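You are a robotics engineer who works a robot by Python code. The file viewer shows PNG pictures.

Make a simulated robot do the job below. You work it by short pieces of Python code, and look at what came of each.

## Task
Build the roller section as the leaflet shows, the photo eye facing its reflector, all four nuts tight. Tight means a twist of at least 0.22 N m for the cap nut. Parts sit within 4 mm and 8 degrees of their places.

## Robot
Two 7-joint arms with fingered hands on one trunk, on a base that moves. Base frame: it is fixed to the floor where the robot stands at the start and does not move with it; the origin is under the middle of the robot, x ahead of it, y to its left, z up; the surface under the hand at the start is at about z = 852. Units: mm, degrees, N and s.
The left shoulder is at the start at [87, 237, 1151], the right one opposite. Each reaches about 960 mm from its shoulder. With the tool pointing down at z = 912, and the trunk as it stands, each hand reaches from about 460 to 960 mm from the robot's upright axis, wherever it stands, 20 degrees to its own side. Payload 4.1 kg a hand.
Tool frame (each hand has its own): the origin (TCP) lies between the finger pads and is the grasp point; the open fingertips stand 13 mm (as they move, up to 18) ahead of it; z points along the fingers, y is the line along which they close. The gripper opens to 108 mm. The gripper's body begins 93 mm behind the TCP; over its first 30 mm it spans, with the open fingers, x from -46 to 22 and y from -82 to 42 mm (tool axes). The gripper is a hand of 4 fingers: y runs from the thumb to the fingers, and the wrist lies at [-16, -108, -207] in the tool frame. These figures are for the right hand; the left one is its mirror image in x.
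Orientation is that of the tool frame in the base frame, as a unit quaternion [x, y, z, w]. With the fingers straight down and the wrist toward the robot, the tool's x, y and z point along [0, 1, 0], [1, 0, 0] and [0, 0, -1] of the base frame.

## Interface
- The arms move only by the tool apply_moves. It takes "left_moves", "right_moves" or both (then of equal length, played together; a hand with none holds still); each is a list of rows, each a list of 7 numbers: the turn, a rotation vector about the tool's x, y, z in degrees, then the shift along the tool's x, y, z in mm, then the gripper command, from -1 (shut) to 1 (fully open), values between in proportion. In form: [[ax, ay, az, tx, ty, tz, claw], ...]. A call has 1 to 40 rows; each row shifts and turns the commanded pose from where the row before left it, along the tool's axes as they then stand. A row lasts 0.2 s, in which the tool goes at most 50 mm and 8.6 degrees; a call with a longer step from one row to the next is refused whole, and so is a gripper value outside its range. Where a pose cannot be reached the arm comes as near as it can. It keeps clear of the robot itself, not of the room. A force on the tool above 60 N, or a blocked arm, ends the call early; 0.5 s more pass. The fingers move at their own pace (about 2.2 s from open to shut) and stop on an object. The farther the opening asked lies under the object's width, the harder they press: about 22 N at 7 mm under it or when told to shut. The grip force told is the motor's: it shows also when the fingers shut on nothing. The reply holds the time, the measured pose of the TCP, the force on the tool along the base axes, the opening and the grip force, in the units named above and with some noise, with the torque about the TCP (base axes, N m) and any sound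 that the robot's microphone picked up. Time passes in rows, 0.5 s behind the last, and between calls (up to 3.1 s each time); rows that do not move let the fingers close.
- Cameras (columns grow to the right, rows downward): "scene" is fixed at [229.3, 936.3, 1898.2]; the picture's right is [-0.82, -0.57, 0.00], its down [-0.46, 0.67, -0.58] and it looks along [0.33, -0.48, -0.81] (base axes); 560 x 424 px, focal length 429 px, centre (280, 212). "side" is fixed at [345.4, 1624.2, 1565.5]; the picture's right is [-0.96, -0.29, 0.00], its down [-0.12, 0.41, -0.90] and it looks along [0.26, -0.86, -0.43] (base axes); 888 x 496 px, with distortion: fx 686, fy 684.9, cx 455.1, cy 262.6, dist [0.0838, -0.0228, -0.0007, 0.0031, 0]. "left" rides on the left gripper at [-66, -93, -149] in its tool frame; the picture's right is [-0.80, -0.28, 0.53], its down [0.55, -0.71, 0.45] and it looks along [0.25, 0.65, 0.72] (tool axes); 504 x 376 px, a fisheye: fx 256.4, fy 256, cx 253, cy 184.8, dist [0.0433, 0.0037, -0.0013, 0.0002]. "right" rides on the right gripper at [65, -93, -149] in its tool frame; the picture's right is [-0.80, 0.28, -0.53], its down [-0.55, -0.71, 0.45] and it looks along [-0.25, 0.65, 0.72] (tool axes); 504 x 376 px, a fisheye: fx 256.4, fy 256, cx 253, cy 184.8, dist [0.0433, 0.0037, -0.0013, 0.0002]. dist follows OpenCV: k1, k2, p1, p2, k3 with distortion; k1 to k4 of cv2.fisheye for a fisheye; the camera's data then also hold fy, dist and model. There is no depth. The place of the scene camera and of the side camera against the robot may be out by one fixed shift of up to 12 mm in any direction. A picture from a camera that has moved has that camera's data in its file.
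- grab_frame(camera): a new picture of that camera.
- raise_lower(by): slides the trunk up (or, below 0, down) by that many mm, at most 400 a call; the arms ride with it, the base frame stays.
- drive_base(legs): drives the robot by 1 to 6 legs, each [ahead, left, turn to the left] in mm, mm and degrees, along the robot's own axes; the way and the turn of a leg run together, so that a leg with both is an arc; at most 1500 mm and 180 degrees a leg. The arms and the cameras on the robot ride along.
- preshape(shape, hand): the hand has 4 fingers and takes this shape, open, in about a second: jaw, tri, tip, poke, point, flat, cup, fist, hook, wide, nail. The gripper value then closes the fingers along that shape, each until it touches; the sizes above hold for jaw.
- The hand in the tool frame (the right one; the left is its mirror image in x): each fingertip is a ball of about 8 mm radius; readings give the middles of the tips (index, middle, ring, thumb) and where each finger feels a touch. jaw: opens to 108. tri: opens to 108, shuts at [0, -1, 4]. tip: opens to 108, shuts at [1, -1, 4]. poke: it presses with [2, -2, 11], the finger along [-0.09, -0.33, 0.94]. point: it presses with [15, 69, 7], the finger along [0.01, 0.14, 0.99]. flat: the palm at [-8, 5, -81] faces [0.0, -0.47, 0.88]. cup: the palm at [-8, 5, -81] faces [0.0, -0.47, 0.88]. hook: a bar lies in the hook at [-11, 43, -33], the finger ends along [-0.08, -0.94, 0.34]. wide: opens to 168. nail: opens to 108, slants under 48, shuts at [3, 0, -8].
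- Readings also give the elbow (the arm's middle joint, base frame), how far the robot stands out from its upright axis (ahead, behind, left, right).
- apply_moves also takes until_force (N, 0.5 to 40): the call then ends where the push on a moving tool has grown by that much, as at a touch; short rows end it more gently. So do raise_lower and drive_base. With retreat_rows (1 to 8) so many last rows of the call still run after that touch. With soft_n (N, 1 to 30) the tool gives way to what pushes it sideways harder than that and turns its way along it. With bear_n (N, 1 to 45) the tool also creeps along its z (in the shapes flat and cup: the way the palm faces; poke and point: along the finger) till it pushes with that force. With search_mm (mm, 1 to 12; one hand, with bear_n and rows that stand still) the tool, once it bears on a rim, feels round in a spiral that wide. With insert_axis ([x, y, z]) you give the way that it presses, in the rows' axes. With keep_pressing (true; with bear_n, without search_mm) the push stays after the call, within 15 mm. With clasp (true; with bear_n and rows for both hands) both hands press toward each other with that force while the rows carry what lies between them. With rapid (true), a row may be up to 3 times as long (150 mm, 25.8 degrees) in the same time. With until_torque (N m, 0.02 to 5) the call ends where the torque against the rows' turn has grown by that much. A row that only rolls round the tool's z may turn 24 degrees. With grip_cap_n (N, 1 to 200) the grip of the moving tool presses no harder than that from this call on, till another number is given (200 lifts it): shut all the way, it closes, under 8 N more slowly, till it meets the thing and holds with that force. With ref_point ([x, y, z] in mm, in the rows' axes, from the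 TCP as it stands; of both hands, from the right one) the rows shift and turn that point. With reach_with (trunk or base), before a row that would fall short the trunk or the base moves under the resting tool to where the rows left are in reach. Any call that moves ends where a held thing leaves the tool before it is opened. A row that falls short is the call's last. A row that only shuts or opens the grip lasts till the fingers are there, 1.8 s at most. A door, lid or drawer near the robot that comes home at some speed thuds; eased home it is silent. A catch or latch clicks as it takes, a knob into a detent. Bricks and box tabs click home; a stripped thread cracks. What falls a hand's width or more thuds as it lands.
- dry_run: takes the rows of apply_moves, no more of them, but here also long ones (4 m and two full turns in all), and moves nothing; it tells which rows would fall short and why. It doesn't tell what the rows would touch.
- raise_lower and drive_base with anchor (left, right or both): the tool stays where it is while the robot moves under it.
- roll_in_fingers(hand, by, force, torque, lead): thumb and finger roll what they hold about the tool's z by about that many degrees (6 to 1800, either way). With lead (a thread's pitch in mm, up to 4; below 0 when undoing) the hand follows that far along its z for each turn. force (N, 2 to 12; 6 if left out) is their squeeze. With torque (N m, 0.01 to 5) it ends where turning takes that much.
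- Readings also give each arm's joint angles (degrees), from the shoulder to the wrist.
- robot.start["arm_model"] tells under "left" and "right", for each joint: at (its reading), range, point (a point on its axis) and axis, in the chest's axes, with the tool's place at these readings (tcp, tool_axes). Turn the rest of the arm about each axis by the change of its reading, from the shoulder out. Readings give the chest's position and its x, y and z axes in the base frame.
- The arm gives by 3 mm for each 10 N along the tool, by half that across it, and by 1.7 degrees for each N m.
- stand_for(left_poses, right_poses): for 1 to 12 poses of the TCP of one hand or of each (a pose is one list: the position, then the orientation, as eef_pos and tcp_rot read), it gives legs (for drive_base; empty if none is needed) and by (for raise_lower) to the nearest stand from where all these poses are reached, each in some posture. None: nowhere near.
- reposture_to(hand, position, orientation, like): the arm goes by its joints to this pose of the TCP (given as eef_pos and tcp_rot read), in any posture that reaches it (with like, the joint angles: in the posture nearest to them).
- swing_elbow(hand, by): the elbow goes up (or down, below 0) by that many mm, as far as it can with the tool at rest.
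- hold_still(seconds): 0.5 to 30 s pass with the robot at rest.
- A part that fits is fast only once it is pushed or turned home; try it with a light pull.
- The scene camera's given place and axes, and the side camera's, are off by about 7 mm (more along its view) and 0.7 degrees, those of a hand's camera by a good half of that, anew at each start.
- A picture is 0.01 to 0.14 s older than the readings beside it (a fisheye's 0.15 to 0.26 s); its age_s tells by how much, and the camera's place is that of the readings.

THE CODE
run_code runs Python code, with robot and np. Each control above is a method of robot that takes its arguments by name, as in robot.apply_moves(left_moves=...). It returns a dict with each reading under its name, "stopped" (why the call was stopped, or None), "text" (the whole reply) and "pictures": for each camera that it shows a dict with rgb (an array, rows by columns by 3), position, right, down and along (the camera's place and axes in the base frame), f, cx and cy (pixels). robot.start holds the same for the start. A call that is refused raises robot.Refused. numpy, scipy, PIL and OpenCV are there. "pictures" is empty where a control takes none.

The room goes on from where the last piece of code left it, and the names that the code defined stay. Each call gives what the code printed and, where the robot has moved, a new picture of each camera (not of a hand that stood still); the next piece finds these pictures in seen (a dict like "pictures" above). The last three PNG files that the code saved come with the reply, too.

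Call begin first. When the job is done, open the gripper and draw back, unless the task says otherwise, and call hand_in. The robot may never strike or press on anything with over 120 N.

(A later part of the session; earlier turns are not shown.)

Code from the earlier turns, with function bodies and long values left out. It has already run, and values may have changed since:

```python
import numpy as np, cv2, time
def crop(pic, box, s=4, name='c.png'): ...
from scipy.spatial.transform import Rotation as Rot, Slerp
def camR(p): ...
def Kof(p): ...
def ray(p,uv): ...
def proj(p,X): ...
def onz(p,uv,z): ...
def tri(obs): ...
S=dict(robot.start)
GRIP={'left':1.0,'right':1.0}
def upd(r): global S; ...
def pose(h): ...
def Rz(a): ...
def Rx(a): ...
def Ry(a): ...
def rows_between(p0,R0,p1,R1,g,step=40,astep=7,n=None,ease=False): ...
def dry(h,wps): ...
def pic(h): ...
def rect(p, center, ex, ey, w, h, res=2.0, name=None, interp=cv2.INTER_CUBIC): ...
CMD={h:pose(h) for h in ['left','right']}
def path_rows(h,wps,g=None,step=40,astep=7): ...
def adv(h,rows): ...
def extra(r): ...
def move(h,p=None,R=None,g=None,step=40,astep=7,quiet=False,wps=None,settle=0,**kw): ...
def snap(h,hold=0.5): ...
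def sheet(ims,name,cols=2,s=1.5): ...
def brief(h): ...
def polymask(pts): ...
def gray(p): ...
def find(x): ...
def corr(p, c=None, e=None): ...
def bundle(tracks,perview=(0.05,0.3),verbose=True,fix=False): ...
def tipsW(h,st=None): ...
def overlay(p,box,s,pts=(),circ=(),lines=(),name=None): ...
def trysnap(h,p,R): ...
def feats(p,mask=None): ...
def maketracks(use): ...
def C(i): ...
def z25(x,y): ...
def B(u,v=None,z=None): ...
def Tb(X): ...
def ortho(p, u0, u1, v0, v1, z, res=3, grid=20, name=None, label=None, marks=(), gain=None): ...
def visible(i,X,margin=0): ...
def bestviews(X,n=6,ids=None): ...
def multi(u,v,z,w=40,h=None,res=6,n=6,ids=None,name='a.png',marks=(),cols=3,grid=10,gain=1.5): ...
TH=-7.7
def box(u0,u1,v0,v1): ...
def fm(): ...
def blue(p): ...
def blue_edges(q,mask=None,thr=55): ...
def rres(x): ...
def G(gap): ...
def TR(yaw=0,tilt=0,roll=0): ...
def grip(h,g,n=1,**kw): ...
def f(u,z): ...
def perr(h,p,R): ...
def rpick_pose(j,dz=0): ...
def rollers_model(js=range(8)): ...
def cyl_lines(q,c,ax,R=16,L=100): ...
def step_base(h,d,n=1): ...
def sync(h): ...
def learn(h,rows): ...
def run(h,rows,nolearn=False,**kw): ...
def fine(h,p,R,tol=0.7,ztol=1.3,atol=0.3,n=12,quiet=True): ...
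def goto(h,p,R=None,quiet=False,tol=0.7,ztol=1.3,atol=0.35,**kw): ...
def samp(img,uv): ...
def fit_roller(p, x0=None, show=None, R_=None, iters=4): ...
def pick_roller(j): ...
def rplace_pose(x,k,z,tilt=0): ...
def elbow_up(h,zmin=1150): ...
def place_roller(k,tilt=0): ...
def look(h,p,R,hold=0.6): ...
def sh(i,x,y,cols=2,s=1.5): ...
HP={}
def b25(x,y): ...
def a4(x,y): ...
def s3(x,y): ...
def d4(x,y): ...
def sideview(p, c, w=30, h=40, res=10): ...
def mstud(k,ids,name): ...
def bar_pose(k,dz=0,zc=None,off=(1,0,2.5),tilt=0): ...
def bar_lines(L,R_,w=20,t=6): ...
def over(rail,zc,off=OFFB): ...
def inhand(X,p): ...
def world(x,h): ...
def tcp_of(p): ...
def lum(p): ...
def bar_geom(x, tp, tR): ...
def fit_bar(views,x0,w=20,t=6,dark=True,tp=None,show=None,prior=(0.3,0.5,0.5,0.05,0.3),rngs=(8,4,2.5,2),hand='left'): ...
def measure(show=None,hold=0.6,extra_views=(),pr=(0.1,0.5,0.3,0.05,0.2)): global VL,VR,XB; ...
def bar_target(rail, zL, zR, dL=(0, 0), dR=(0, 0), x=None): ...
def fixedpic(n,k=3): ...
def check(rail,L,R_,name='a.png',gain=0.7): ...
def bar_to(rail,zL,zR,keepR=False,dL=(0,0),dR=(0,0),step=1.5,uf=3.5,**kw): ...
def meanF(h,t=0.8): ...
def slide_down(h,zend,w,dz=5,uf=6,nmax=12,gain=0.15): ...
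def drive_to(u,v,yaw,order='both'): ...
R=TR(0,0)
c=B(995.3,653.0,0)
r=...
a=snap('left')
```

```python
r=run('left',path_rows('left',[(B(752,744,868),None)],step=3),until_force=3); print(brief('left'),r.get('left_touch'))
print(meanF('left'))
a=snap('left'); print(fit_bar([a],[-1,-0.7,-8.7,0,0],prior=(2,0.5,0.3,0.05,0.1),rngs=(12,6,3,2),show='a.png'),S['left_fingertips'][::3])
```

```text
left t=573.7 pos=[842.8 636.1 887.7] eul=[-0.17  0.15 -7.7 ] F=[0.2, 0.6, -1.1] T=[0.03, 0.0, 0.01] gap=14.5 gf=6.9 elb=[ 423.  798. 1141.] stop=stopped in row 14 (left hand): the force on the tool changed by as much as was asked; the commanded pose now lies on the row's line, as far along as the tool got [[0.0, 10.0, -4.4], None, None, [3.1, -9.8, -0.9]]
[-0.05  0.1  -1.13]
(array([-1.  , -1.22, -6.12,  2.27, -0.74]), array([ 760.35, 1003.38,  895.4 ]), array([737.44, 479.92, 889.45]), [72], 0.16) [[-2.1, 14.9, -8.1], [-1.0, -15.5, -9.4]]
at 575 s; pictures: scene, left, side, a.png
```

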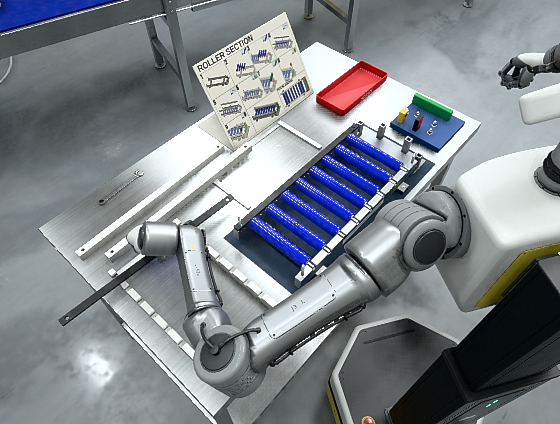

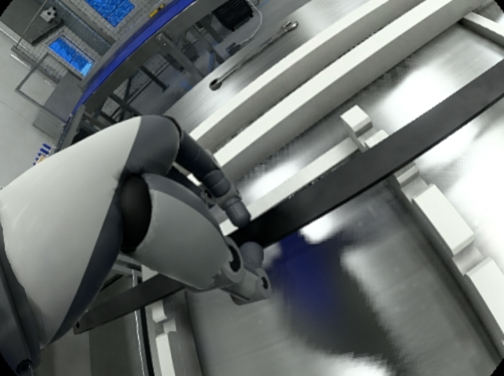

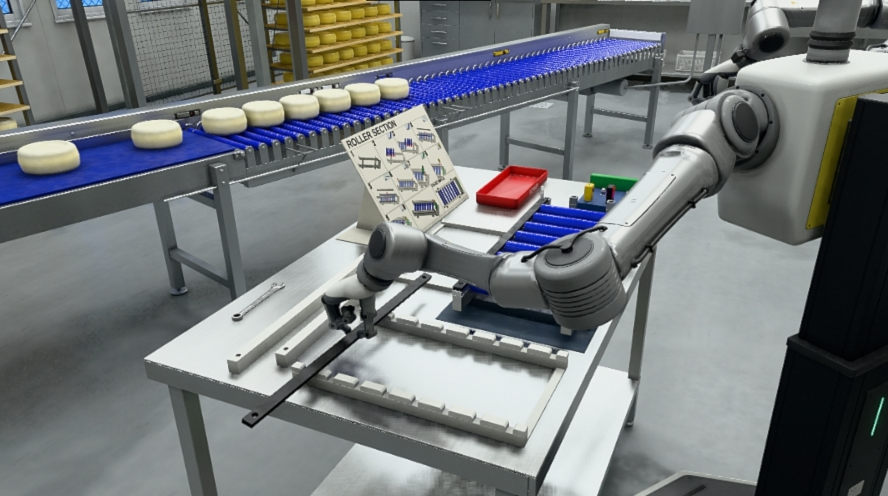

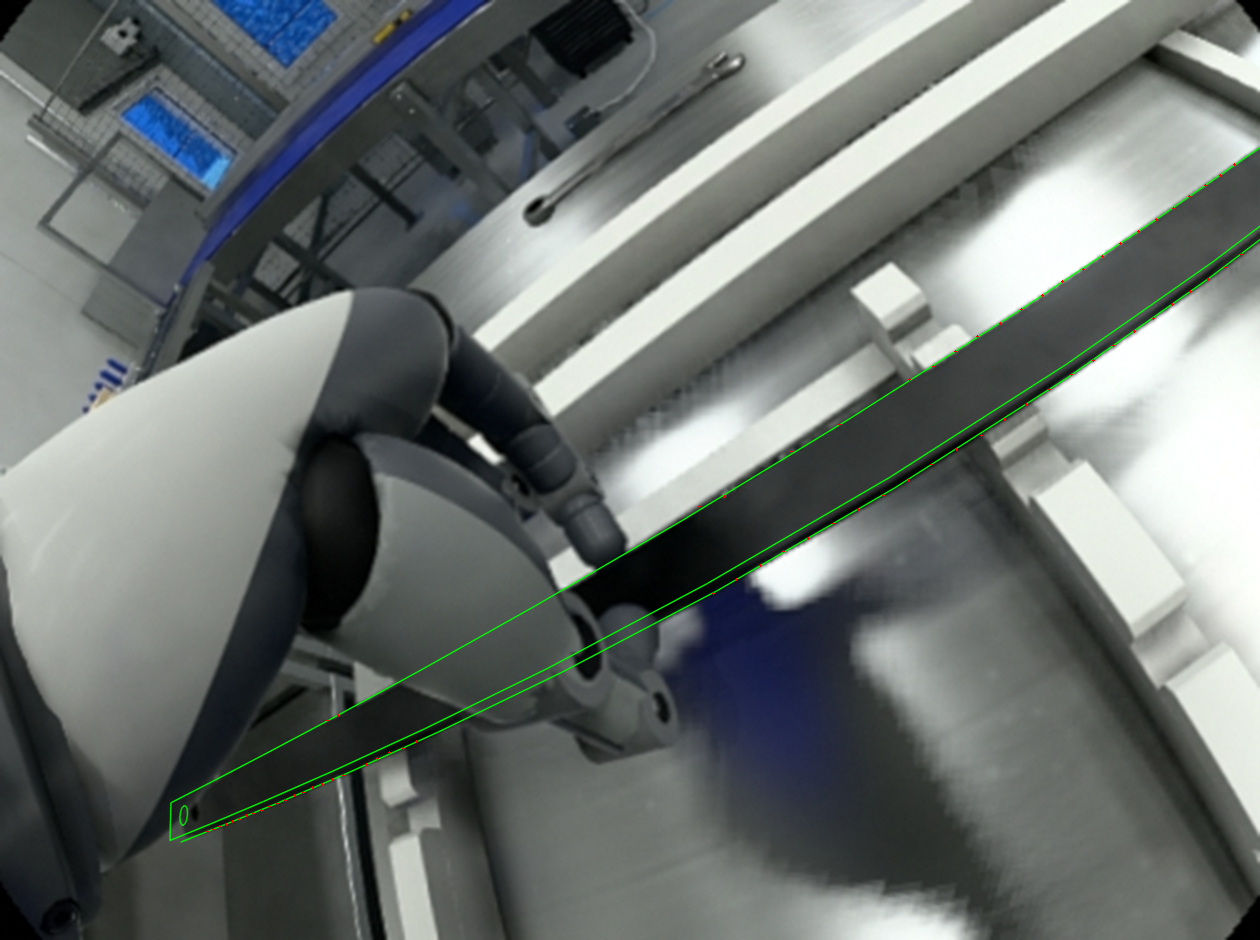

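```python
for i in range(6):
    r=run('left',path_rows('left',[(CMD['left'][0]+[0,0,-1.5],None)],step=0.75),nolearn=True); F=meanF('left'); print(pose('left')[0][2],F)
    if F[2]>0.3: break
grip('left',G(34),2)
move('left',CMD['left'][0]+[0,0,30],step=6,quiet=True)
move('left',B(760,700,1030),TR(),quiet=True)
upd(robot.preshape(shape='jaw',hand='left')); GRIP['left']=1
grip('left',G(36),2)
v1=look('left',B(760,620,1030),TR(0,0))
v2=look('left',B(720,930,1030),TR(0,-5)) or look('left',B(720,850,1030),TR(0,-5))
sheet([ortho(corr(v),700,800,440,1040,888,2.5,gain=0.7) for v in (v1,v2)],'a.png',1,1)
print(fit_bar([v1,v2],[0,0,0,2,0],tp=(B(749,742,888),TR()),prior=(0.1,0.1,0.1,0.05,0.3),rngs=(6,3,2)))
```

```text
887.6 [ 0.43 -0.27  0.14]
887.7 [ 0.5  -0.02  3.48]
left t=581.4 pos=[843.6 635.3 886.8] eul=[-0.09  0.08 -7.7 ] F=[-0.6, 0.8, -0.4] T=[0.01, 0.02, 0.03] gap=33.3 gf=0.0 elb=[ 422.  796. 1142.] stop=None [[-1.5, 24.8, -7.0], [9.3, -4.1, -50.7], [27.2, -7.9, -59.8], [0.8, -25.3, -8.7]] 
left t=587.2 pos=[ 845.5  592.8 1029.3] eul=[ 0.01 -0.16 -7.87] F=[0.4, 0.3, -0.2] T=[0.01, 0.01, -0.01] gap=36.9 gf=0.0 elb=[ 446.  802. 1208.] stop=None [[-8.8, 25.5, 3.9], [10.1, 26.3, 4.4], [27.3, 26.8, -0.7], [1.4, -27.0, 3.0]] 
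108 elb [ 482.  782. 1223.]
109 elb [ 373.  833. 1199.]
(array([-2.16,  0.36, -2.56,  2.91,  0.1 ]), array([ 762.65, 1001.5 ,  890.09]), array([736.06, 478.18, 891.02]), [165, 84], 0.38)
at 592 s; pictures: scene, left, side, a.png
```

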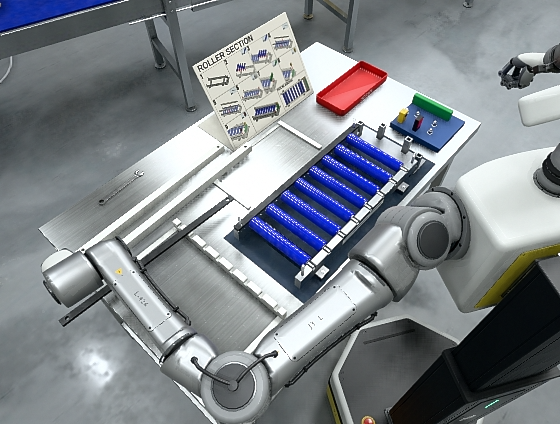

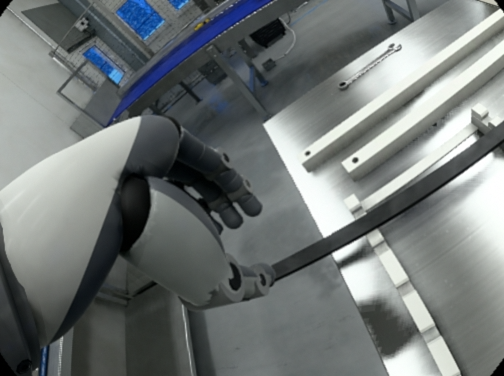

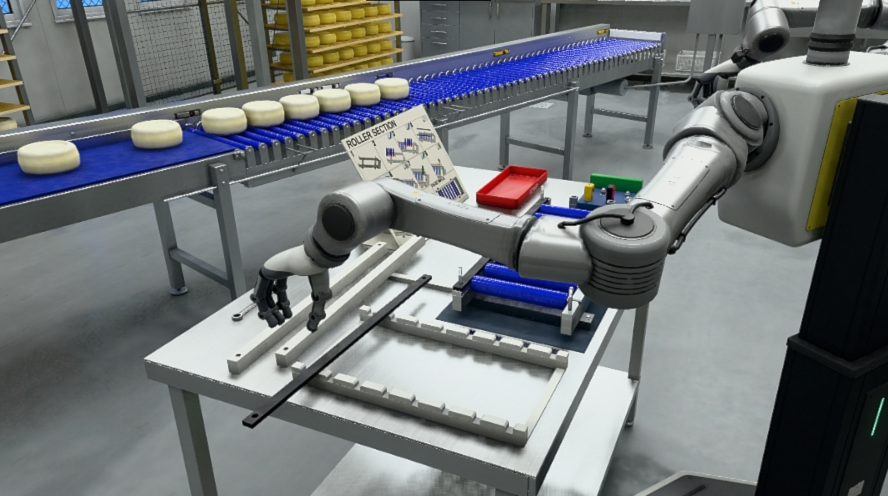

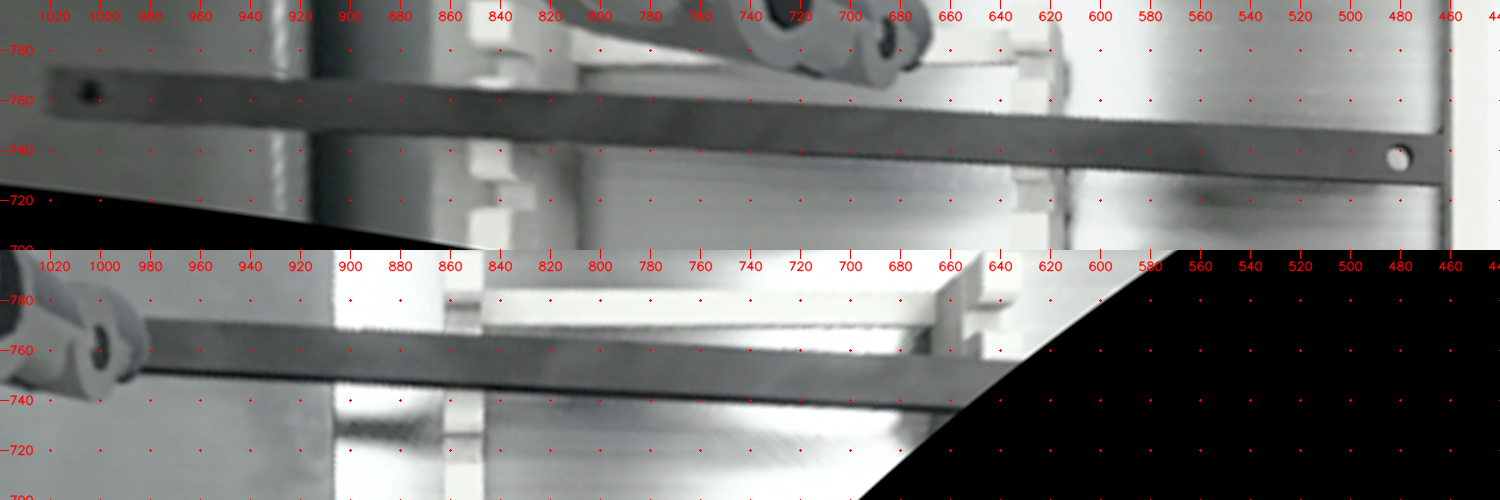

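```python
HP['b2L']=np.array([762.8,1003.4,888.5]); HP['b2R']=np.array([736.8,480.2,888.5])
move('left',B(750,743,960),TR(-2.8),quiet=True); elbow_up('left',1150)
goto('left',*bar_pose('b2',22,885.5),tol=0.9)
a=snap('left'); x,L,R_,n,e=fit_bar([a,v1,v2],[0,0,0,2.85,0],tp=(B(749.8,741.8,888.5),TR()),prior=(1,0.1,0.1,0.05,1),rngs=(4,2,2)); print(x,L,R_,n,e)
x,L,R_,n,e=fit_bar([a],[0,0,0,2.85,0],tp=(B(749.8,741.8,888.5),TR()),prior=(1,0.1,0.1,0.05,1),rngs=(4,2,2)); print(x,L,R_,n,e)
```

```text
goto left True T [749.91 740.05 909.  ] err [-0.05  0.77  1.  ] [0.09 0.07 0.01] elb [ 419.  798. 1138.] gap 37.1 tries 1
[-1.43 -0.54 -3.    2.91  0.19] [ 762.59 1002.03  890.61] [735.94 478.71 892.39] [103, 162, 84] 0.39
[-0.    1.04 -0.45  2.71 -0.18] [ 763.23 1003.51  889.79] [738.45 480.09 888.12] [104] 0.2
at 595 s; pictures: scene, left, side
```

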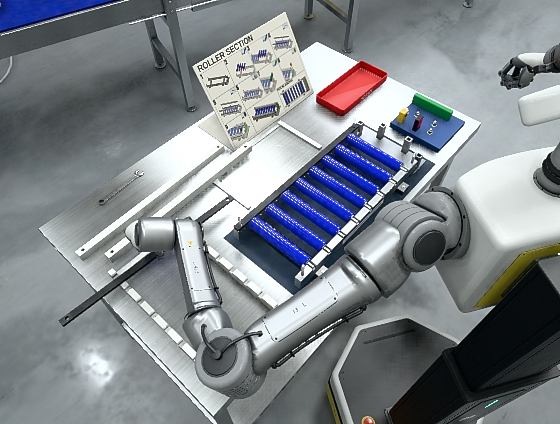

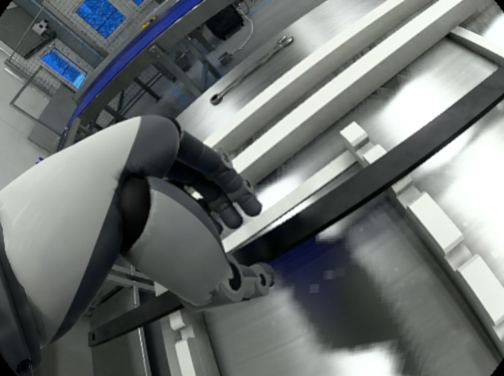

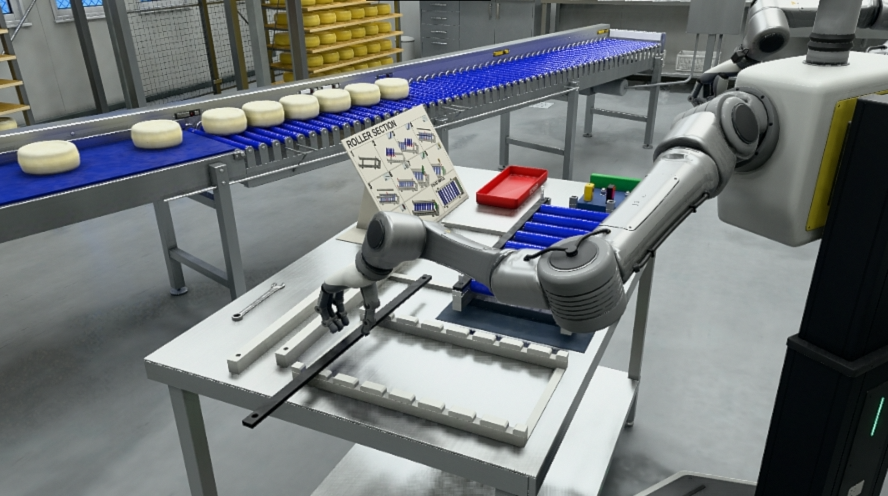

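```python
HP['b2L']=np.array([763.0,1003.2,889]); HP['b2R']=np.array([737.5,480.0,889])
r=move('left',*bar_pose('b2',0,886),step=5,until_force=5,quiet=True)
fine('left',*bar_pose('b2',0,886),tol=1.2,ztol=0.6,n=8); print(perr('left',*bar_pose('b2',0,886)))
r=grip('left',-1,2,grip_cap_n=22); print(r.get('left_touch'))
r=move('left',CMD['left'][0]+[0,0,14],step=4,settle=3); print(S['left_mean force'],S['left_fingertips'],r.get('left_touch'))
XB=np.array([1,-0.5,-0.5,-1,0])
for i in range(3):
    a=snap('left',0.5 if i==0 else 3); o=fit_bar([a],XB,prior=(2,0.5,0.3,0.05,0.1),rngs=(10,6,3,2)); print(o); XB=o[0]
```

```text
(array([ 0.87, -0.49, -0.1 ]), array([0.09, 0.07, 0.06]))
left t=599.1 pos=[841.8 634.  888.8] eul=[ -0.07  -0.09 -10.46] F=[-0.7, 0.6, -0.2] T=[0.0, -0.01, 0.04] gap=12.1 gf=21.9 elb=[ 418.  794. 1129.] stop=None [[-9.9, 12.7, 4.3], [8.7, 12.4, 4.0], [27.5, 11.8, 0.2], [0.8, -16.9, 3.0]] 
[[-9.2, 6.8, 4.2], [9.1, 7.0, 3.9], [27.0, 5.6, 0.4], [0.9, -12.6, 3.3]]
left t=601.0 pos=[842.9 634.4 902.4] eul=[ -0.07  -0.09 -10.55] F=[0.0, 0.2, -2.1] T=[0.01, -0.01, -0.05] gap=12.0 gf=21.6 elb=[ 422.  797. 1137.] stop=None 
[0.22, -0.1, -1.22] [[-9.8, 10.6, 3.5], [8.7, 12.4, 4.0], [27.5, 11.8, 0.2], [1.2, -19.2, 2.6]] [[-9.4, 6.7, 3.6], [8.5, 7.2, 3.4], [26.3, 6.8, -0.1], [0.9, -13.3, 2.5]]
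(array([ 1.  , -3.72, -0.15,  0.2 , -0.76]), array([ 759.94, 1004.13,  904.42]), array([731.48, 480.95, 897.99]), [83], 0.17)
(array([ 1.  , -3.89, -0.9 , -0.41, -1.23]), array([ 756.98, 1004.24,  907.29]), array([734.09, 480.85, 896.6 ]), [85], 0.18)
(array([ 1.  , -3.58, -0.3 , -0.26, -0.98]), array([ 757.95, 1004.22,  905.53]), array([733.74, 480.84, 897.18]), [85], 0.17)
at 608 s; pictures: scene, left, side
```

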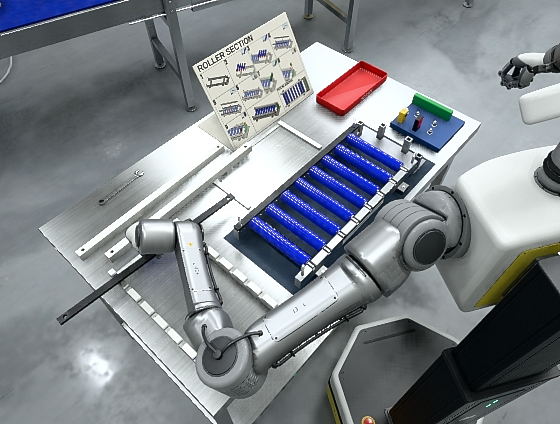

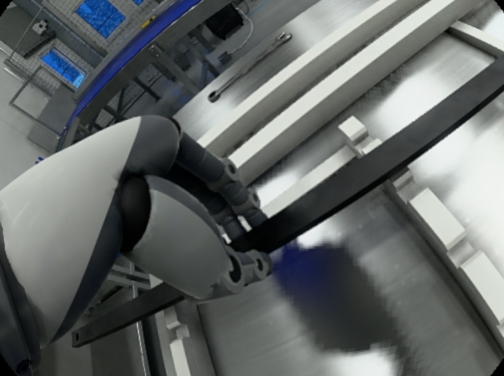

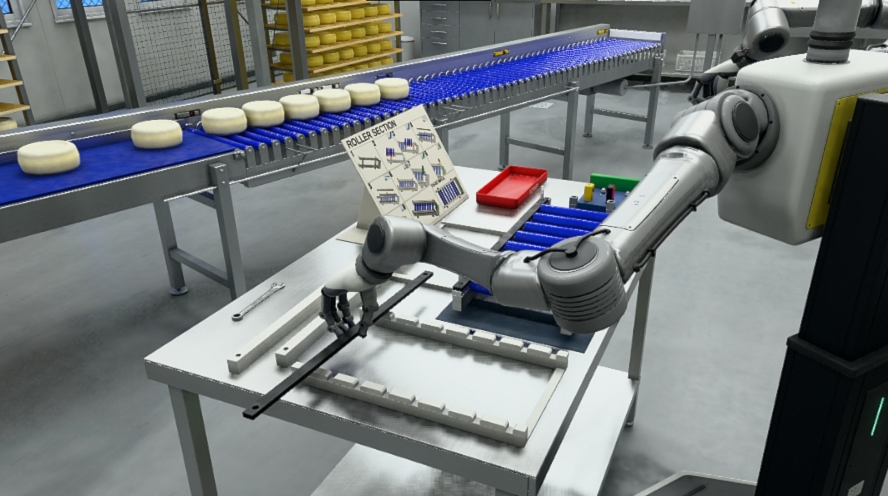

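```python
r=move('left',wps=[(CMD['left'][0]+[0,0,95],None),(B(620,480,995),TR())],step=15,astep=1)
def drive_to(u,v,yaw,order='both',**kw):
    x,y,hd=S['robot x, y, heading']; t=B(u,v,0); d=Rz(-hd).apply([t[0]-x,t[1]-y,0]); dt=TH+yaw-hd
    legs=[[float(d[0]),float(d[1]),0]]
    if abs(dt)>0.5: legs.append([0,0,float(dt)])
    if order=='turn' and abs(dt)>0.5:
        d=Rz(-hd-dt).apply([t[0]-x,t[1]-y,0]); legs=[[0,0,float(dt)],[float(d[0]),float(d[1]),0]]
    r=upd(robot.drive_base(legs=legs,**kw)); sync('left'); sync('right')
    x,y,hd=S['robot x, y, heading']; print('base',Tb([x,y,0])[:2],round(hd-TH,1),r['stopped'],extra(r)); return r
if not r['stopped']:
    drive_to(-80,170,0,anchor='left')
print(brief('left')); print(brief('right'))
a=snap('left'); o=fit_bar([a],XB,prior=(2,0.5,0.3,0.05,0.1),rngs=(10,6,3,2)); print(o); XB=o[0]
print(dry('left',[(B(402,272,990),TR()),(B(402,272,920),TR())]))
```

```text
left t=613.6 pos=[678.2 392.9 996.5] eul=[ 0.1  -0.24 -7.7 ] F=[0.0, -1.0, -2.5] T=[0.01, -0.01, -0.01] gap=12.2 gf=22.2 elb=[ 536.  712. 1378.] stop=None 
base [-82.19 169.82] -11.0 None cut short: leg 2
left t=622.1 pos=[678.  395.2 995.1] eul=[ 0.01 -0.16 -7.13] F=[-0.5, -0.7, -1.1] T=[-0.01, 0.01, 0.03] gap=12.2 gf=21.7 elb=[ 359.  580. 1428.] stop=None
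right t=622.1 pos=[ 317.6 -260.9 1130.1] eul=[  0.03  -0.16 -18.39] F=[0.0, -0.6, 0.4] T=[-0.01, 0.03, 0.03] gap=0.0 gf=0.0 elb=[ -55. -443. 1367.] stop=None
(array([ 1.01, -2.36,  1.02, -1.29, -1.29]), array([ 609.13,  744.75, 1000.89]), array([625.44, 221.15, 988.82]), [100], 0.19)
left hand would fall short: row 4, 5 (row 4: joint 1, 2 at its end (1 is at the shoulder); short by 76.0 mm and 0.0 degrees; another posture of the arm reaches the last pose; with reach_with the robot looks for a place from which the rows are in reach)
left fingertips at the last pose, as now bent (base frame): [[446.0, 205.0, 917.0], [448.0, 224.0, 917.0], [450.0, 241.0, 921.0], [417.0, 218.0, 918.0]]
at 623 s; pictures: scene, right, left, side
```

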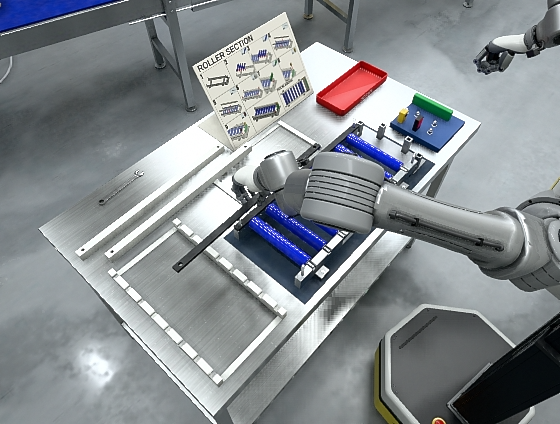

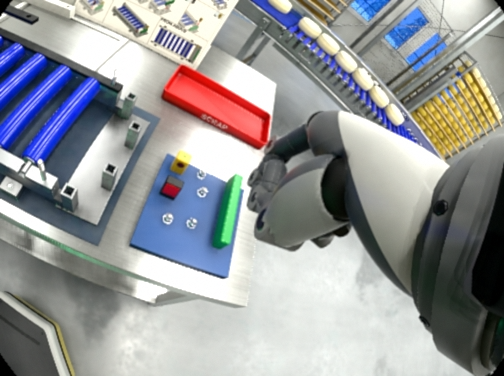

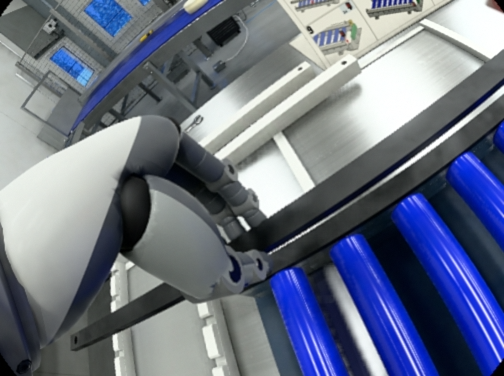

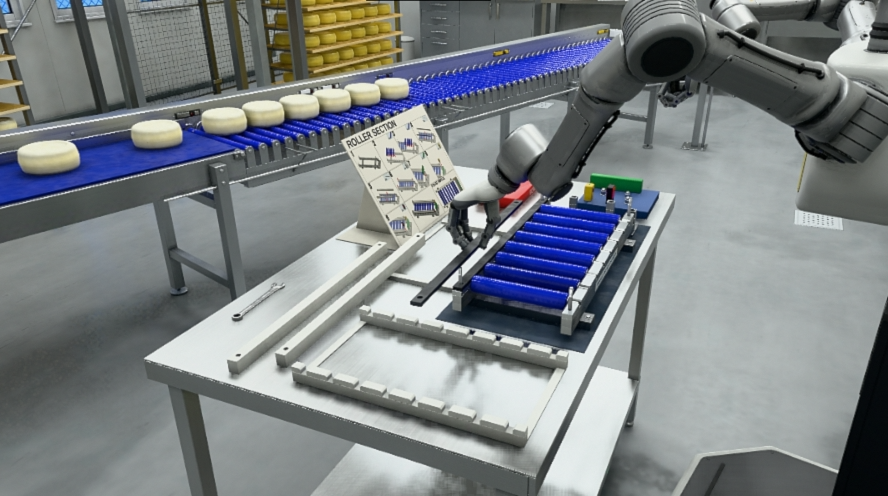

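```python
print(S['left_joint angles'],S['right_joint angles'])
r=upd(robot.swing_elbow(hand='left',by=-200)); print(S['left_elbow'],S['left_joint angles'],extra(r)); sync('left')
drive_to(-80,170,0,anchor='left')
print(brief('left'),S['left_joint angles'])
a=snap('left'); o=fit_bar([a],XB,prior=(2,0.5,0.3,0.05,0.1),rngs=(10,6,3,2)); print(o); XB=o[0]
print(dry('left',[(B(402,272,990),TR()),(B(402,272,920),TR())]))
```

```text
[-66.0, 141.4, 27.5, 107.5, 35.8, -22.7, 108.7] [72.0, 94.5, -58.6, 128.8, -104.8, 67.7, -121.6]
[358.6, 580.5, 1428.2] [-66.0, 141.4, 27.5, 107.5, 35.8, -22.7, 108.7] left hand out of reach, approached as far as the arm can: row 1
base [-79.19 174.46] -8.3 None cut short: leg 2
left t=625.5 pos=[678.9 395.1 995.7] eul=[ 0.08  0.09 -6.97] F=[0.1, -0.4, -2.1] T=[-0.01, 0.0, 0.0] gap=12.1 gf=21.6 elb=[ 359.  573. 1430.] stop=None [-66.6, 145.2, 28.8, 106.1, 37.1, -22.0, 109.0]
(array([ 1.02, -2.3 ,  1.11, -1.29, -1.23]), array([ 607.09,  745.13, 1000.21]), array([626.11, 221.6 , 989.  ]), [102], 0.17)
left hand would fall short: row 3, 4, 5 (row 3: joint 1, 2 at its end (1 is at the shoulder); short by 44.0 mm and 0.0 degrees; another posture of the arm reaches the last pose; with reach_with the robot looks for a place from which the rows are in reach)
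left fingertips at the last pose, as now bent (base frame): [[446.0, 206.0, 916.0], [448.0, 225.0, 916.0], [450.0, 241.0, 920.0], [417.0, 219.0, 917.0]]
at 626 s; pictures: scene, right, side
```

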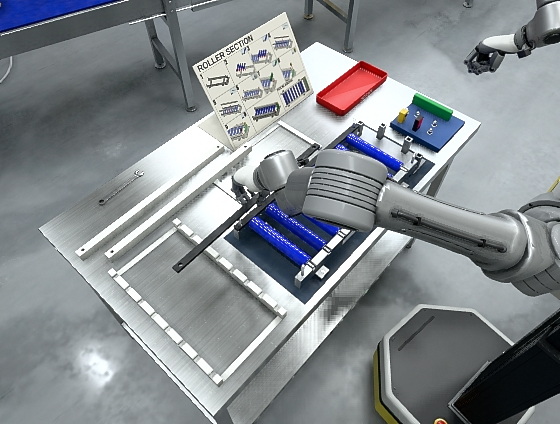

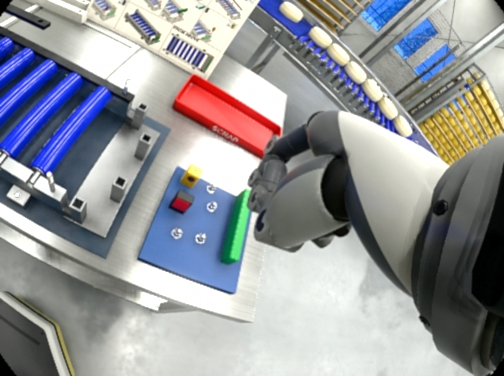

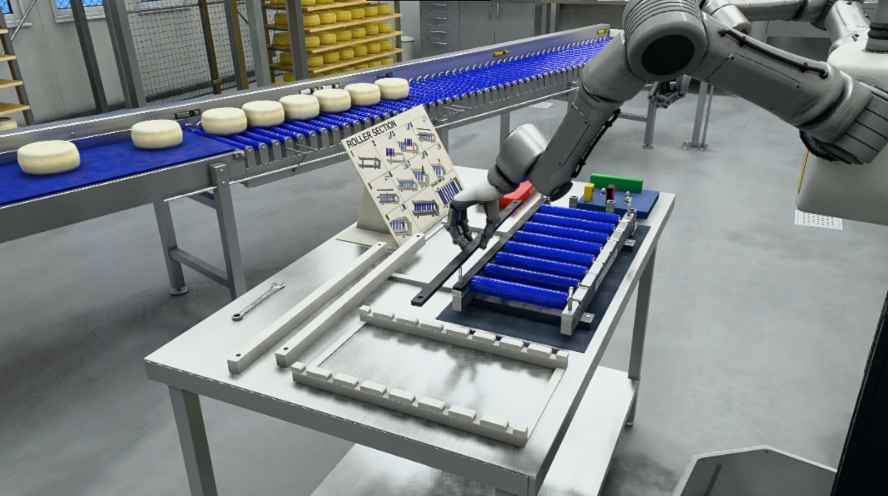

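```python
AM=robot.start['arm_model']
def fk(h,q,chest=None):
    m=AM[h]; R=np.eye(3); t=np.zeros(3); pts=[]; axs=[]
    for i in range(7):
        a=np.array(m['axis'][i]); a=a/np.linalg.norm(a); p=np.array(m['point'][i])
        pts.append(R@p+t); axs.append(R@a)
        Ri=Rot.from_rotvec(a*np.radians(q[i]-m['at'][i])).as_matrix()
        t=t+R@(p-Ri@p); R=R@Ri
    u,_,vt=np.linalg.svd(np.array(m['tool_axes']).T)
    cp,cR=chest or chest_now()
    return cp+cR@(R@np.array(m['tcp'])+t), cR@R@(u@vt), cp+np.array(pts)@cR.T, np.array(axs)@cR.T
def chest_now(): return np.array(S['chest position']),np.array(S['chest axes']).T
def jac(h,q,chest=None):
    p,R,pts,axs=fk(h,q,chest); return np.r_[np.cross(axs,p-pts).T/300,axs.T],p,R,pts
def ik(h,q,p,R,chest=None,it=30):
    q=np.array(q,float); R=R.as_matrix() if isinstance(R,Rot) else R
    for _ in range(it):
        J,pc,Rc,pts=jac(h,q,chest); e=np.r_[(p-pc)/300,Rot.from_matrix(R@Rc.T).as_rotvec()]
        if np.abs(e).max()<1e-4: break
        dq=J.T@np.linalg.solve(J@J.T+1e-4*np.eye(6),e); dq*=min(1,0.3/np.abs(dq).max()); q+=np.degrees(dq)
    return q,np.abs(e).max(),pts
def manifold(h,q,p,R,sgn=1,n=60,step=5,chest=None):
    q,e,pts=ik(h,q,p,R,chest); prev=None; out=[]
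    for k in range(n):
        J=jac(h,q,chest)[0]; v=np.linalg.svd(J)[2][-1]
        if prev is None: v=v*sgn*np.sign(v[0])
        elif v@prev<0: v=-v
        prev=v; q,e,pts=ik(h,q+v*step,p,R,chest); out.append((q.copy(),pts[3].copy()))
    return out
def lim(h,q): r=np.array(AM[h]['range']); return min((q-r[:,0]).min(),(r[:,1]-q).min())
q=S['left_joint angles']; p,R,pts,_=fk('left',q); print(p,pose('left')[0],pts[3],S['left_elbow'])
for o in manifold('left',q,p,R,1,n=60,step=8)[::3]: print(np.round(o[0]),np.round(o[1]),round(lim('left',o[0])))
```

```text
[675.74 395.15 998.62] [678.9 395.1 995.7] [ 358.39  572.23 1428.92] [358.7, 573.3, 1429.5]
[-65. 147.  25. 106.  34. -20. 114.] [ 360.  563. 1436.] 0
[-61. 151.  16. 104.  21. -14. 131.] [ 365.  538. 1452.] -4
[-59. 154.  11. 101.   7. -10. 148.] [ 368.  520. 1460.] -7
[-59. 156.   9.  97.  -9.  -6. 165.] [ 370.  508. 1464.] -9
[-58. 158.   8.  94. -25.  -3. 182.] [ 372.  500. 1465.] -11
[-58. 158.  10.  91. -41.  -0. 199.] [ 373.  497. 1465.] -27
[-59. 157.  13.  89. -58.   3. 215.] [ 373.  500. 1463.] -43
[-61. 154.  21.  87. -75.  10. 228.] [ 372.  518. 1455.] -56
[-67. 148.  34.  87. -88.  19. 233.] [ 366.  555. 1432.] -61
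[-76. 142.  52.  86. -96.  28. 233.] [ 360.  590. 1401.] -61
[ -88.  138.   70.   86. -102.   35.  230.] [ 353.  615. 1369.] -58
[-101.  137.   88.   86. -107.   41.  228.] [ 347.  632. 1338.] -56
[-114.  137.  106.   87. -112.   47.  225.] [ 341.  643. 1305.] -53
[-127.  139.  124.   87. -116.   54.  221.] [ 335.  650. 1268.] -61
[-139.  144.  142.   88. -122.   61.  216.] [ 327.  650. 1224.] -73
[-147.  151.  159.   90. -129.   69.  210.] [ 318.  639. 1171.] -81
[-153.  161.  174.   91. -137.   77.  201.] [ 310.  611. 1114.] -87
[-155.  173.  188.   93. -146.   85.  191.] [ 303.  566. 1061.] -89
[-154.  184.  200.   95. -157.   91.  179.] [ 301.  506. 1023.] -88
[-150.  196.  212.   97. -168.   95.  167.] [ 302.  438. 1002.] -84
at 626 s; pictures: none, as the robot has not moved
```

```python
for o in manifold('left',q,p,R,-1,n=60,step=8)[::3]: print(np.round(o[0]),np.round(o[1]),round(lim('left',o[0])))
print()
qn,e,_=ik('left',[50,60,-10,100,60,-85,20],p,R); print(qn,e)
for o in manifold('left',qn,p,R,-1,n=45,step=8)[::3]: print(np.round(o[0]),np.round(o[1]),round(lim('left',o[0])))
```

```text
[-69. 143.  33. 106.  40. -24. 104.] [ 356.  582. 1420.] -3
[-79. 139.  48. 107.  45. -32.  93.] [ 350.  610. 1391.] -13
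[-91. 136.  66. 107.  48. -38.  85.] [ 344.  630. 1359.] -25
[-105.  135.   83.  107.   48.  -44.   78.] [ 338.  645. 1327.] -39
[-119.  136.  101.  107.   47.  -50.   72.] [ 332.  654. 1293.] -53
[-132.  139.  119.  107.   46.  -56.   66.] [ 325.  658. 1253.] -66
[-143.  145.  136.  107.   43.  -64.   58.] [ 317.  654. 1203.] -77
[-151.  154.  151.  107.   40.  -73.   49.] [ 308.  634. 1142.] -85
[-155.  166.  165.  106.   33.  -82.   38.] [ 300.  592. 1081.] -89
[-155.  179.  176.  105.   25.  -89.   26.] [ 297.  531. 1032.] -89
[-153.  191.  187.  103.   16.  -94.   13.] [ 299.  459. 1004.] -87
[-148.  202.  198.  100.    5.  -97.   -0.] [304. 385. 999.] -82
[-141.  211.  211.   97.   -6.  -97.  -13.] [ 313.  318. 1013.] -75
[-132.  218.  224.   95.  -17.  -94.  -25.] [ 324.  262. 1043.] -77
[-122.  223.  239.   93.  -27.  -90.  -35.] [ 335.  218. 1084.] -92
[-111.  225.  254.   91.  -36.  -84.  -45.] [ 345.  187. 1132.] -107
[-99. 225. 270.  89. -44. -77. -53.] [ 355.  169. 1185.] -123
[-88. 222. 286.  88. -53. -69. -60.] [ 365.  164. 1242.] -139
[-78. 217. 302.  88. -61. -60. -67.] [ 373.  174. 1302.] -155
[-69. 210. 317.  87. -69. -49. -74.] [ 380.  201. 1362.] -170

[ 25.8   54.09 -17.22 112.85  37.74 -84.79  44.05] 2.3598569631152108e-07
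[ 25.  50. -13. 112.  35. -88.  40.] [ 324.  604. 1052.] 27
[ 26.  37.  -3. 111.  27. -96.  28.] [ 323.  540. 1001.] 19
[  28.   24.    7.  109.   17. -102.   15.] [327. 466. 972.] 13
[  33.   13.   17.  107.    5. -104.    1.] [333. 391. 966.] 11
[  39.    3.   29.  105.   -6. -104.  -12.] [341. 321. 980.] 11
[  47.   -4.   42.  103.  -17. -102.  -25.] [ 351.  260. 1010.] 13
[ 56. -10.  56. 102. -26. -97. -36.] [ 362.  210. 1053.] 13
[ 67. -13.  71. 100. -35. -91. -47.] [ 373.  173. 1104.] 10
[ 79. -13.  87.  99. -42. -84. -56.] [ 384.  150. 1163.] 10
[ 90. -11. 103.  98. -49. -76. -65.] [ 396.  140. 1226.] 12
[100.  -6. 119.  97. -55. -66. -73.] [ 406.  148. 1293.] 17
[109.   2. 133.  96. -62. -56. -81.] [ 415.  174. 1361.] 14
[116.  12. 147.  95. -67. -44. -89.] [ 421.  220. 1421.] 0
[121.  24. 159.  94. -72. -31. -97.] [ 423.  283. 1468.] -12
[ 123.   36.  171.   94.  -76.  -18. -107.] [ 420.  358. 1494.] -24
at 626 s; pictures: none, as the robot has not moved
```

```python
def chest_at(u,v,yaw,z=None): return B(u,v,z or S['chest position'][2]),Rz(TH+yaw).as_matrix()
def best_margin(h,q0,p,R,chest):
    q,e,_=ik(h,q0,p,R,chest)
    if e>1e-3: return None
    c=[(q,fk(h,q,chest)[2][3])]+manifold(h,q,p,R,1,8,8,chest)+manifold(h,q,p,R,-1,8,8,chest)
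    c=[o for o in c if (o[0][1]>100)==(q0[1]>100)] or c
    o=max(c,key=lambda o:lim(h,o[0])); return round(lim(h,o[0])),np.round(o[0]),np.round(Tb(o[1]))
for u,v,yaw in [(-80,170,-8),(-80,80,-8),(-80,0,-8),(-80,-50,-8),(-80,0,0),(-30,0,-15),(-80,80,-20),(-80,0,-20)]:
    print((u,v,yaw),best_margin('left',S['left_joint angles'],B(402,272,990),TR(),chest_at(u,v,yaw)),best_margin('left',S['left_joint angles'],B(402,272,925),TR(),chest_at(u,v,yaw)))
```

```text
(-80, 170, -8) (-10, array([-72., 157.,  48., 144.,  31., -66., 135.]), array([ 319.,  551., 1413.])) (-15, array([-81., 162.,  44., 138.,  21., -67., 141.]), array([ 344.,  530., 1366.]))
(-80, 80, -8) (-1, array([-61., 147.,  25., 145.,  16., -54., 137.]), array([ 268.,  512., 1451.])) (-8, array([-72., 155.,  24., 138.,   6., -56., 148.]), array([ 310.,  483., 1408.]))
(-80, 0, -8) (3, array([-48., 143.,   1., 141.,   0., -41., 143.]), array([ 222.,  457., 1481.])) (-1, array([-67., 146.,  11., 135.,  -7., -46., 149.]), array([ 268.,  451., 1426.]))
(-80, -50, -8) (6, array([-41., 137.,  -9., 138.,  -5., -34., 140.]), array([ 186.,  438., 1479.])) (4, array([-62., 143.,   1., 131., -17., -40., 155.]), array([ 245.,  418., 1438.]))
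(-80, 0, 0) (3, array([-61., 144.,  25., 138.,  13., -43., 128.]), array([ 190.,  492., 1447.])) (-6, array([-70., 153.,  21., 131.,  -1., -44., 145.]), array([ 240.,  459., 1418.]))
(-30, 0, -15) (-10, array([-76., 109.,  28., 154.,   7., -59., 110.]), array([ 199.,  564., 1369.])) (0, array([-64., 143.,  -7., 144., -21., -57., 160.]), array([ 351.,  429., 1431.]))
(-80, 80, -20) (-6, array([-45., 149.,  -9., 150.,  -3., -51., 159.]), array([ 313.,  431., 1502.])) (-1, array([-67., 147.,   6., 144.,  -5., -59., 158.]), array([ 357.,  446., 1423.]))
(-80, 0, -20) (-6, array([-66., 102.,  23., 150.,  15., -58., 103.]), array([ 163.,  560., 1352.])) (5, array([-58., 138., -12., 139., -20., -50., 159.]), array([ 312.,  422., 1440.]))
at 626 s; pictures: none, as the robot has not moved
```

```python
t=robot.dry_run(left_moves=path_rows('left',[(B(752,742,995),TR()),(B(752,742,890),TR())],step=30)); print(t['text']); print({k:v for k,v in t.items() if k not in('text','pictures')})
q=np.array(S['left_joint angles'])
for s in np.linspace(0,1,6):
    pp=B(620+132*s,480+262*s,995); q,e,pts=ik('left',q,pp,TR()); print(np.round(q),round(e,4),np.round(Tb(pts[3])))
```

```text
left hand would fall short: row 2, 3, 4, 5, 6, 7, 8, 9, 10, 11, 12, 13, 14 (row 2: joint 1, 2 at its end (1 is at the shoulder); short by 9.0 mm and 0.0 degrees; another posture of the arm reaches the last pose; with reach_with the robot looks for a place from which the rows are in reach)
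left fingertips at the last pose, as now bent (base frame): [[855.0, 625.0, 885.0], [857.0, 644.0, 885.0], [859.0, 661.0, 889.0], [826.0, 638.0, 886.0]]
{'stopped': None, 'left hand would fall short': 'row 2, 3, 4, 5, 6, 7, 8, 9, 10, 11, 12, 13, 14 (row 2: joint 1, 2 at its end (1 is at the shoulder); short by 9.0 mm and 0.0 degrees; another posture of the arm reaches the last pose; with reach_with the robot looks for a place from which the rows are in reach)', 'left fingertips at the last pose, as now bent (base frame)': [[855.0, 625.0, 885.0], [857.0, 644.0, 885.0], [859.0, 661.0, 889.0], [826.0, 638.0, 886.0]]}
[-68. 146.  29. 105.  37. -21. 109.] 0.0 [ 282.  613. 1426.]
[-69. 146.  26.  96.  40. -12. 104.] 0.0 [ 284.  614. 1421.]
[-71. 149.  20.  86.  46.  -2. 101.] 0.0 [ 295.  604. 1413.]
[-75. 154.  12.  73.  52.  12. 101.] 0.0 [ 316.  585. 1394.]
[-84. 159.   4.  54.  56.  28. 107.] 0.0 [ 337.  571. 1346.]
[-112.  164.  -32.    9.   87.   52.  129.] 0.0577 [ 342.  568. 1249.]
at 626 s; pictures: scene, side
```

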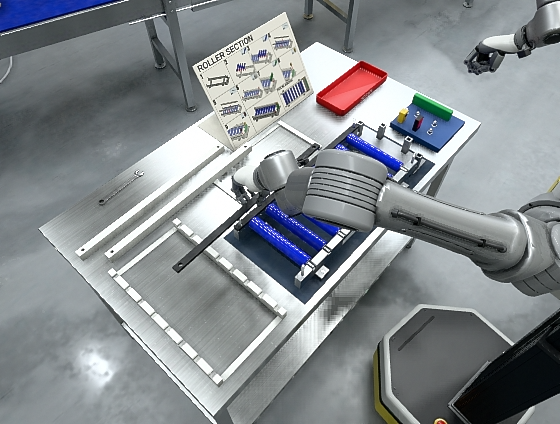

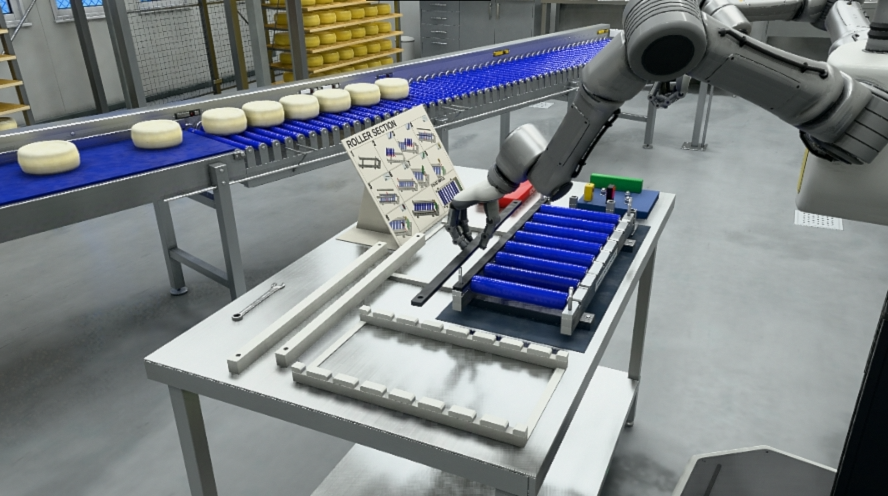

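```python
for u,v,yaw in [(-80,174,-25),(20,330,-33),(20,330,-20),(20,250,-33),(20,250,-20),(20,400,-33),(20,400,-15)]:
    c=chest_at(u,v,yaw); print((u,v,yaw),[best_margin('left',S['left_joint angles'],pp,TR(),c)[:2] for pp in (B(620,480,995),B(752,742,995),B(752,742,890))])
```

```text
Traceback (most recent call last):
  File "code74", line 3, in <module>
    c=chest_at(u,v,yaw); print((u,v,yaw),[best_margin('left',S['left_joint angles'],pp,TR(),c)[:2] for pp in (B(620,480,995),B(752,742,995),B(752,742,890))])
                                          ~~~~~~~~~~~~~~~~~~~~~~~~~~~~~~~~~~~~~~~~~~~~~~~~~~~~^^^^
TypeError: 'NoneType' object is not subscriptable
at 626 s; pictures: none, as the robot has not moved
```

```python
for u,v,yaw in [(20,330,-33),(20,330,-20),(20,250,-33),(20,250,-20),(20,400,-33),(20,400,-15)]:
    c=chest_at(u,v,yaw); print((u,v,yaw),[(best_margin('left',S['left_joint angles'],pp,TR(),c) or [None])[:2] for pp in (B(620,480,995),B(752,742,995),B(752,742,890))])
```

```text
(20, 330, -33) [(3, array([-35., 133., -14., 141.,  15., -45., 140.])), (-41, array([-107.,  100.,   62.,  103.,   49.,  -19.,   75.])), (-115, array([-181.,  115.,  122.,   79.,  -44.,    0.,  166.]))]
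(20, 330, -20) [(5, array([-61., 140.,  26., 134.,  28., -48., 129.])), (8, array([-58., 130.,   5.,  95.,  21.,  -4., 117.])), (-34, array([-100.,  131.,   42.,   77.,  -24.,   -1.,  158.]))]
(20, 250, -33) [(-36, array([-102.,  100.,   59.,  138.,   22.,  -50.,  107.])), (-50, array([-116.,  100.,   66.,   95.,   71.,  -10.,   52.])), (26, array([-40.,  96., -15.,  75., -29.,   9., 145.]))]
(20, 250, -20) [(11, array([-48., 134.,   5., 133.,  18., -38., 129.])), (6, array([-60., 126.,   6.,  92.,  62.,  -2.,  72.])), (-55, array([-121.,  126.,   64.,   75.,   18.,    0.,  106.]))]
(20, 400, -33) [(4, array([-49., 140.,   7., 140.,  25., -51., 143.])), (-11, array([-77., 101.,  40., 111.,  46., -32.,  78.])), (-11, array([-77., 123.,   9.,  89., -39., -10., 182.]))]
(20, 400, -15) [(-6, array([-70., 153.,  45., 129.,  38., -54., 127.])), (3, array([-63., 144.,  11.,  96.,  16.,  -7., 132.])), (-19, array([-85., 147.,  26.,  82., -19.,  -7., 165.]))]
at 626 s; pictures: none, as the robot has not moved
```

```python
def best_margin(h,q0,p,R,chest,n=22):
    q,e,_=ik(h,q0,p,R,chest)
    if e>1e-3: return [None]
    c=[(q,fk(h,q,chest)[2][3])]+manifold(h,q,p,R,1,n,7,chest)+manifold(h,q,p,R,-1,n,7,chest)
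    c=[o for o in c if (o[0][1]>100)==(q0[1]>100)] or c
    o=max(c,key=lambda o:lim(h,o[0])); return round(lim(h,o[0])),np.round(o[0]).tolist(),np.round(Tb(o[1])).tolist()
for u,v,yaw,z in [(-80,174,-8,1150),(-80,174,-8,1060),(-80,50,-8,1150),(-80,50,-8,1060),(-130,0,-8,1100),(-130,0,-20,1100),(-130,50,-20,1150)]:
    c=chest_at(u,v,yaw,z); print((u,v,yaw,z))
    for pp in (B(620,480,995),B(402,272,990),B(402,272,925),B(706,277,870)): print('    ',best_margin('left',S['left_joint angles'],pp,TR(),c))
```

```text
(-80, 174, -8, 1150)
     (7, [-59.0, 139.0, 42.0, 109.0, 70.0, -34.0, 75.0], [235.0, 643.0, 1343.0])
     (-4, [-67.0, 146.0, 67.0, 148.0, 54.0, -71.0, 119.0], [275.0, 601.0, 1336.0])
     (-5, [-70.0, 152.0, 55.0, 146.0, 40.0, -68.0, 129.0], [302.0, 574.0, 1319.0])
     (-22, [-86.0, 169.0, 64.0, 83.0, 61.0, -41.0, 89.0], [363.0, 494.0, 1226.0])
(-80, 174, -8, 1060)
     (12, [-54.0, 135.0, 51.0, 106.0, 85.0, -46.0, 60.0], [212.0, 653.0, 1266.0])
     (-1, [-65.0, 141.0, 86.0, 145.0, 74.0, -78.0, 107.0], [250.0, 624.0, 1257.0])
     (-4, [-69.0, 144.0, 75.0, 148.0, 60.0, -75.0, 114.0], [270.0, 613.0, 1241.0])
     (-17, [-83.0, 164.0, 75.0, 86.0, 68.0, -51.0, 78.0], [351.0, 516.0, 1164.0])
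(-80, 50, -8, 1150)
     (6, [-49.0, 141.0, 9.0, 84.0, -26.0, 18.0, 166.0], [219.0, 516.0, 1364.0])
     (-5, [-20.0, 152.0, -4.0, 149.0, 24.0, -31.0, 136.0], [156.0, 447.0, 1465.0])
     (-3, [-40.0, 148.0, 6.0, 147.0, 14.0, -42.0, 140.0], [219.0, 471.0, 1408.0])
     (-15, [-78.0, 162.0, 43.0, 86.0, 61.0, -23.0, 92.0], [340.0, 411.0, 1271.0])
(-80, 50, -8, 1060)
     (5, [-36.0, 142.0, 3.0, 81.0, -24.0, 28.0, 166.0], [194.0, 504.0, 1310.0])
     (-5, [-66.0, 119.0, 81.0, 149.0, 73.0, -73.0, 88.0], [146.0, 598.0, 1221.0])
     (-6, [-13.0, 153.0, -6.0, 150.0, 32.0, -28.0, 130.0], [129.0, 442.0, 1388.0])
     (-20, [-62.0, 167.0, 21.0, 72.0, -29.0, 18.0, 192.0], [324.0, 369.0, 1254.0])
(-130, 0, -8, 1100)
     (6, [-60.0, 140.0, 21.0, 63.0, -21.0, 33.0, 158.0], [188.0, 470.0, 1286.0])
     (3, [-60.0, 117.0, 61.0, 141.0, 64.0, -61.0, 82.0], [85.0, 555.0, 1255.0])
     (3, [-26.0, 141.0, -1.0, 141.0, 31.0, -31.0, 119.0], [115.0, 457.0, 1368.0])
     (-16, [-81.0, 163.0, 41.0, 50.0, -38.0, 27.0, 187.0], [296.0, 358.0, 1204.0])
(-130, 0, -20, 1100)
     (17, [-29.0, 130.0, -17.0, 75.0, -16.0, 28.0, 152.0], [196.0, 463.0, 1312.0])
     (-4, [-68.0, 97.0, 70.0, 148.0, 64.0, -70.0, 77.0], [90.0, 565.0, 1204.0])
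     (-20, [-86.0, 100.0, 67.0, 147.0, 45.0, -59.0, 87.0], [101.0, 557.0, 1221.0])
     (-3, [-69.0, 148.0, 27.0, 86.0, 79.0, -16.0, 76.0], [315.0, 350.0, 1264.0])
(-130, 50, -20, 1150)
     (14, [-37.0, 133.0, -11.0, 83.0, -15.0, 17.0, 156.0], [216.0, 496.0, 1362.0])
     (-6, [-70.0, 107.0, 59.0, 150.0, 50.0, -67.0, 93.0], [147.0, 588.0, 1273.0])
     (0, [-28.0, 146.0, -20.0, 144.0, 3.0, -35.0, 150.0], [208.0, 427.0, 1428.0])
     (-8, [-74.0, 155.0, 25.0, 84.0, 58.0, -12.0, 102.0], [338.0, 363.0, 1290.0])
at 626 s; pictures: none, as the robot has not moved
```

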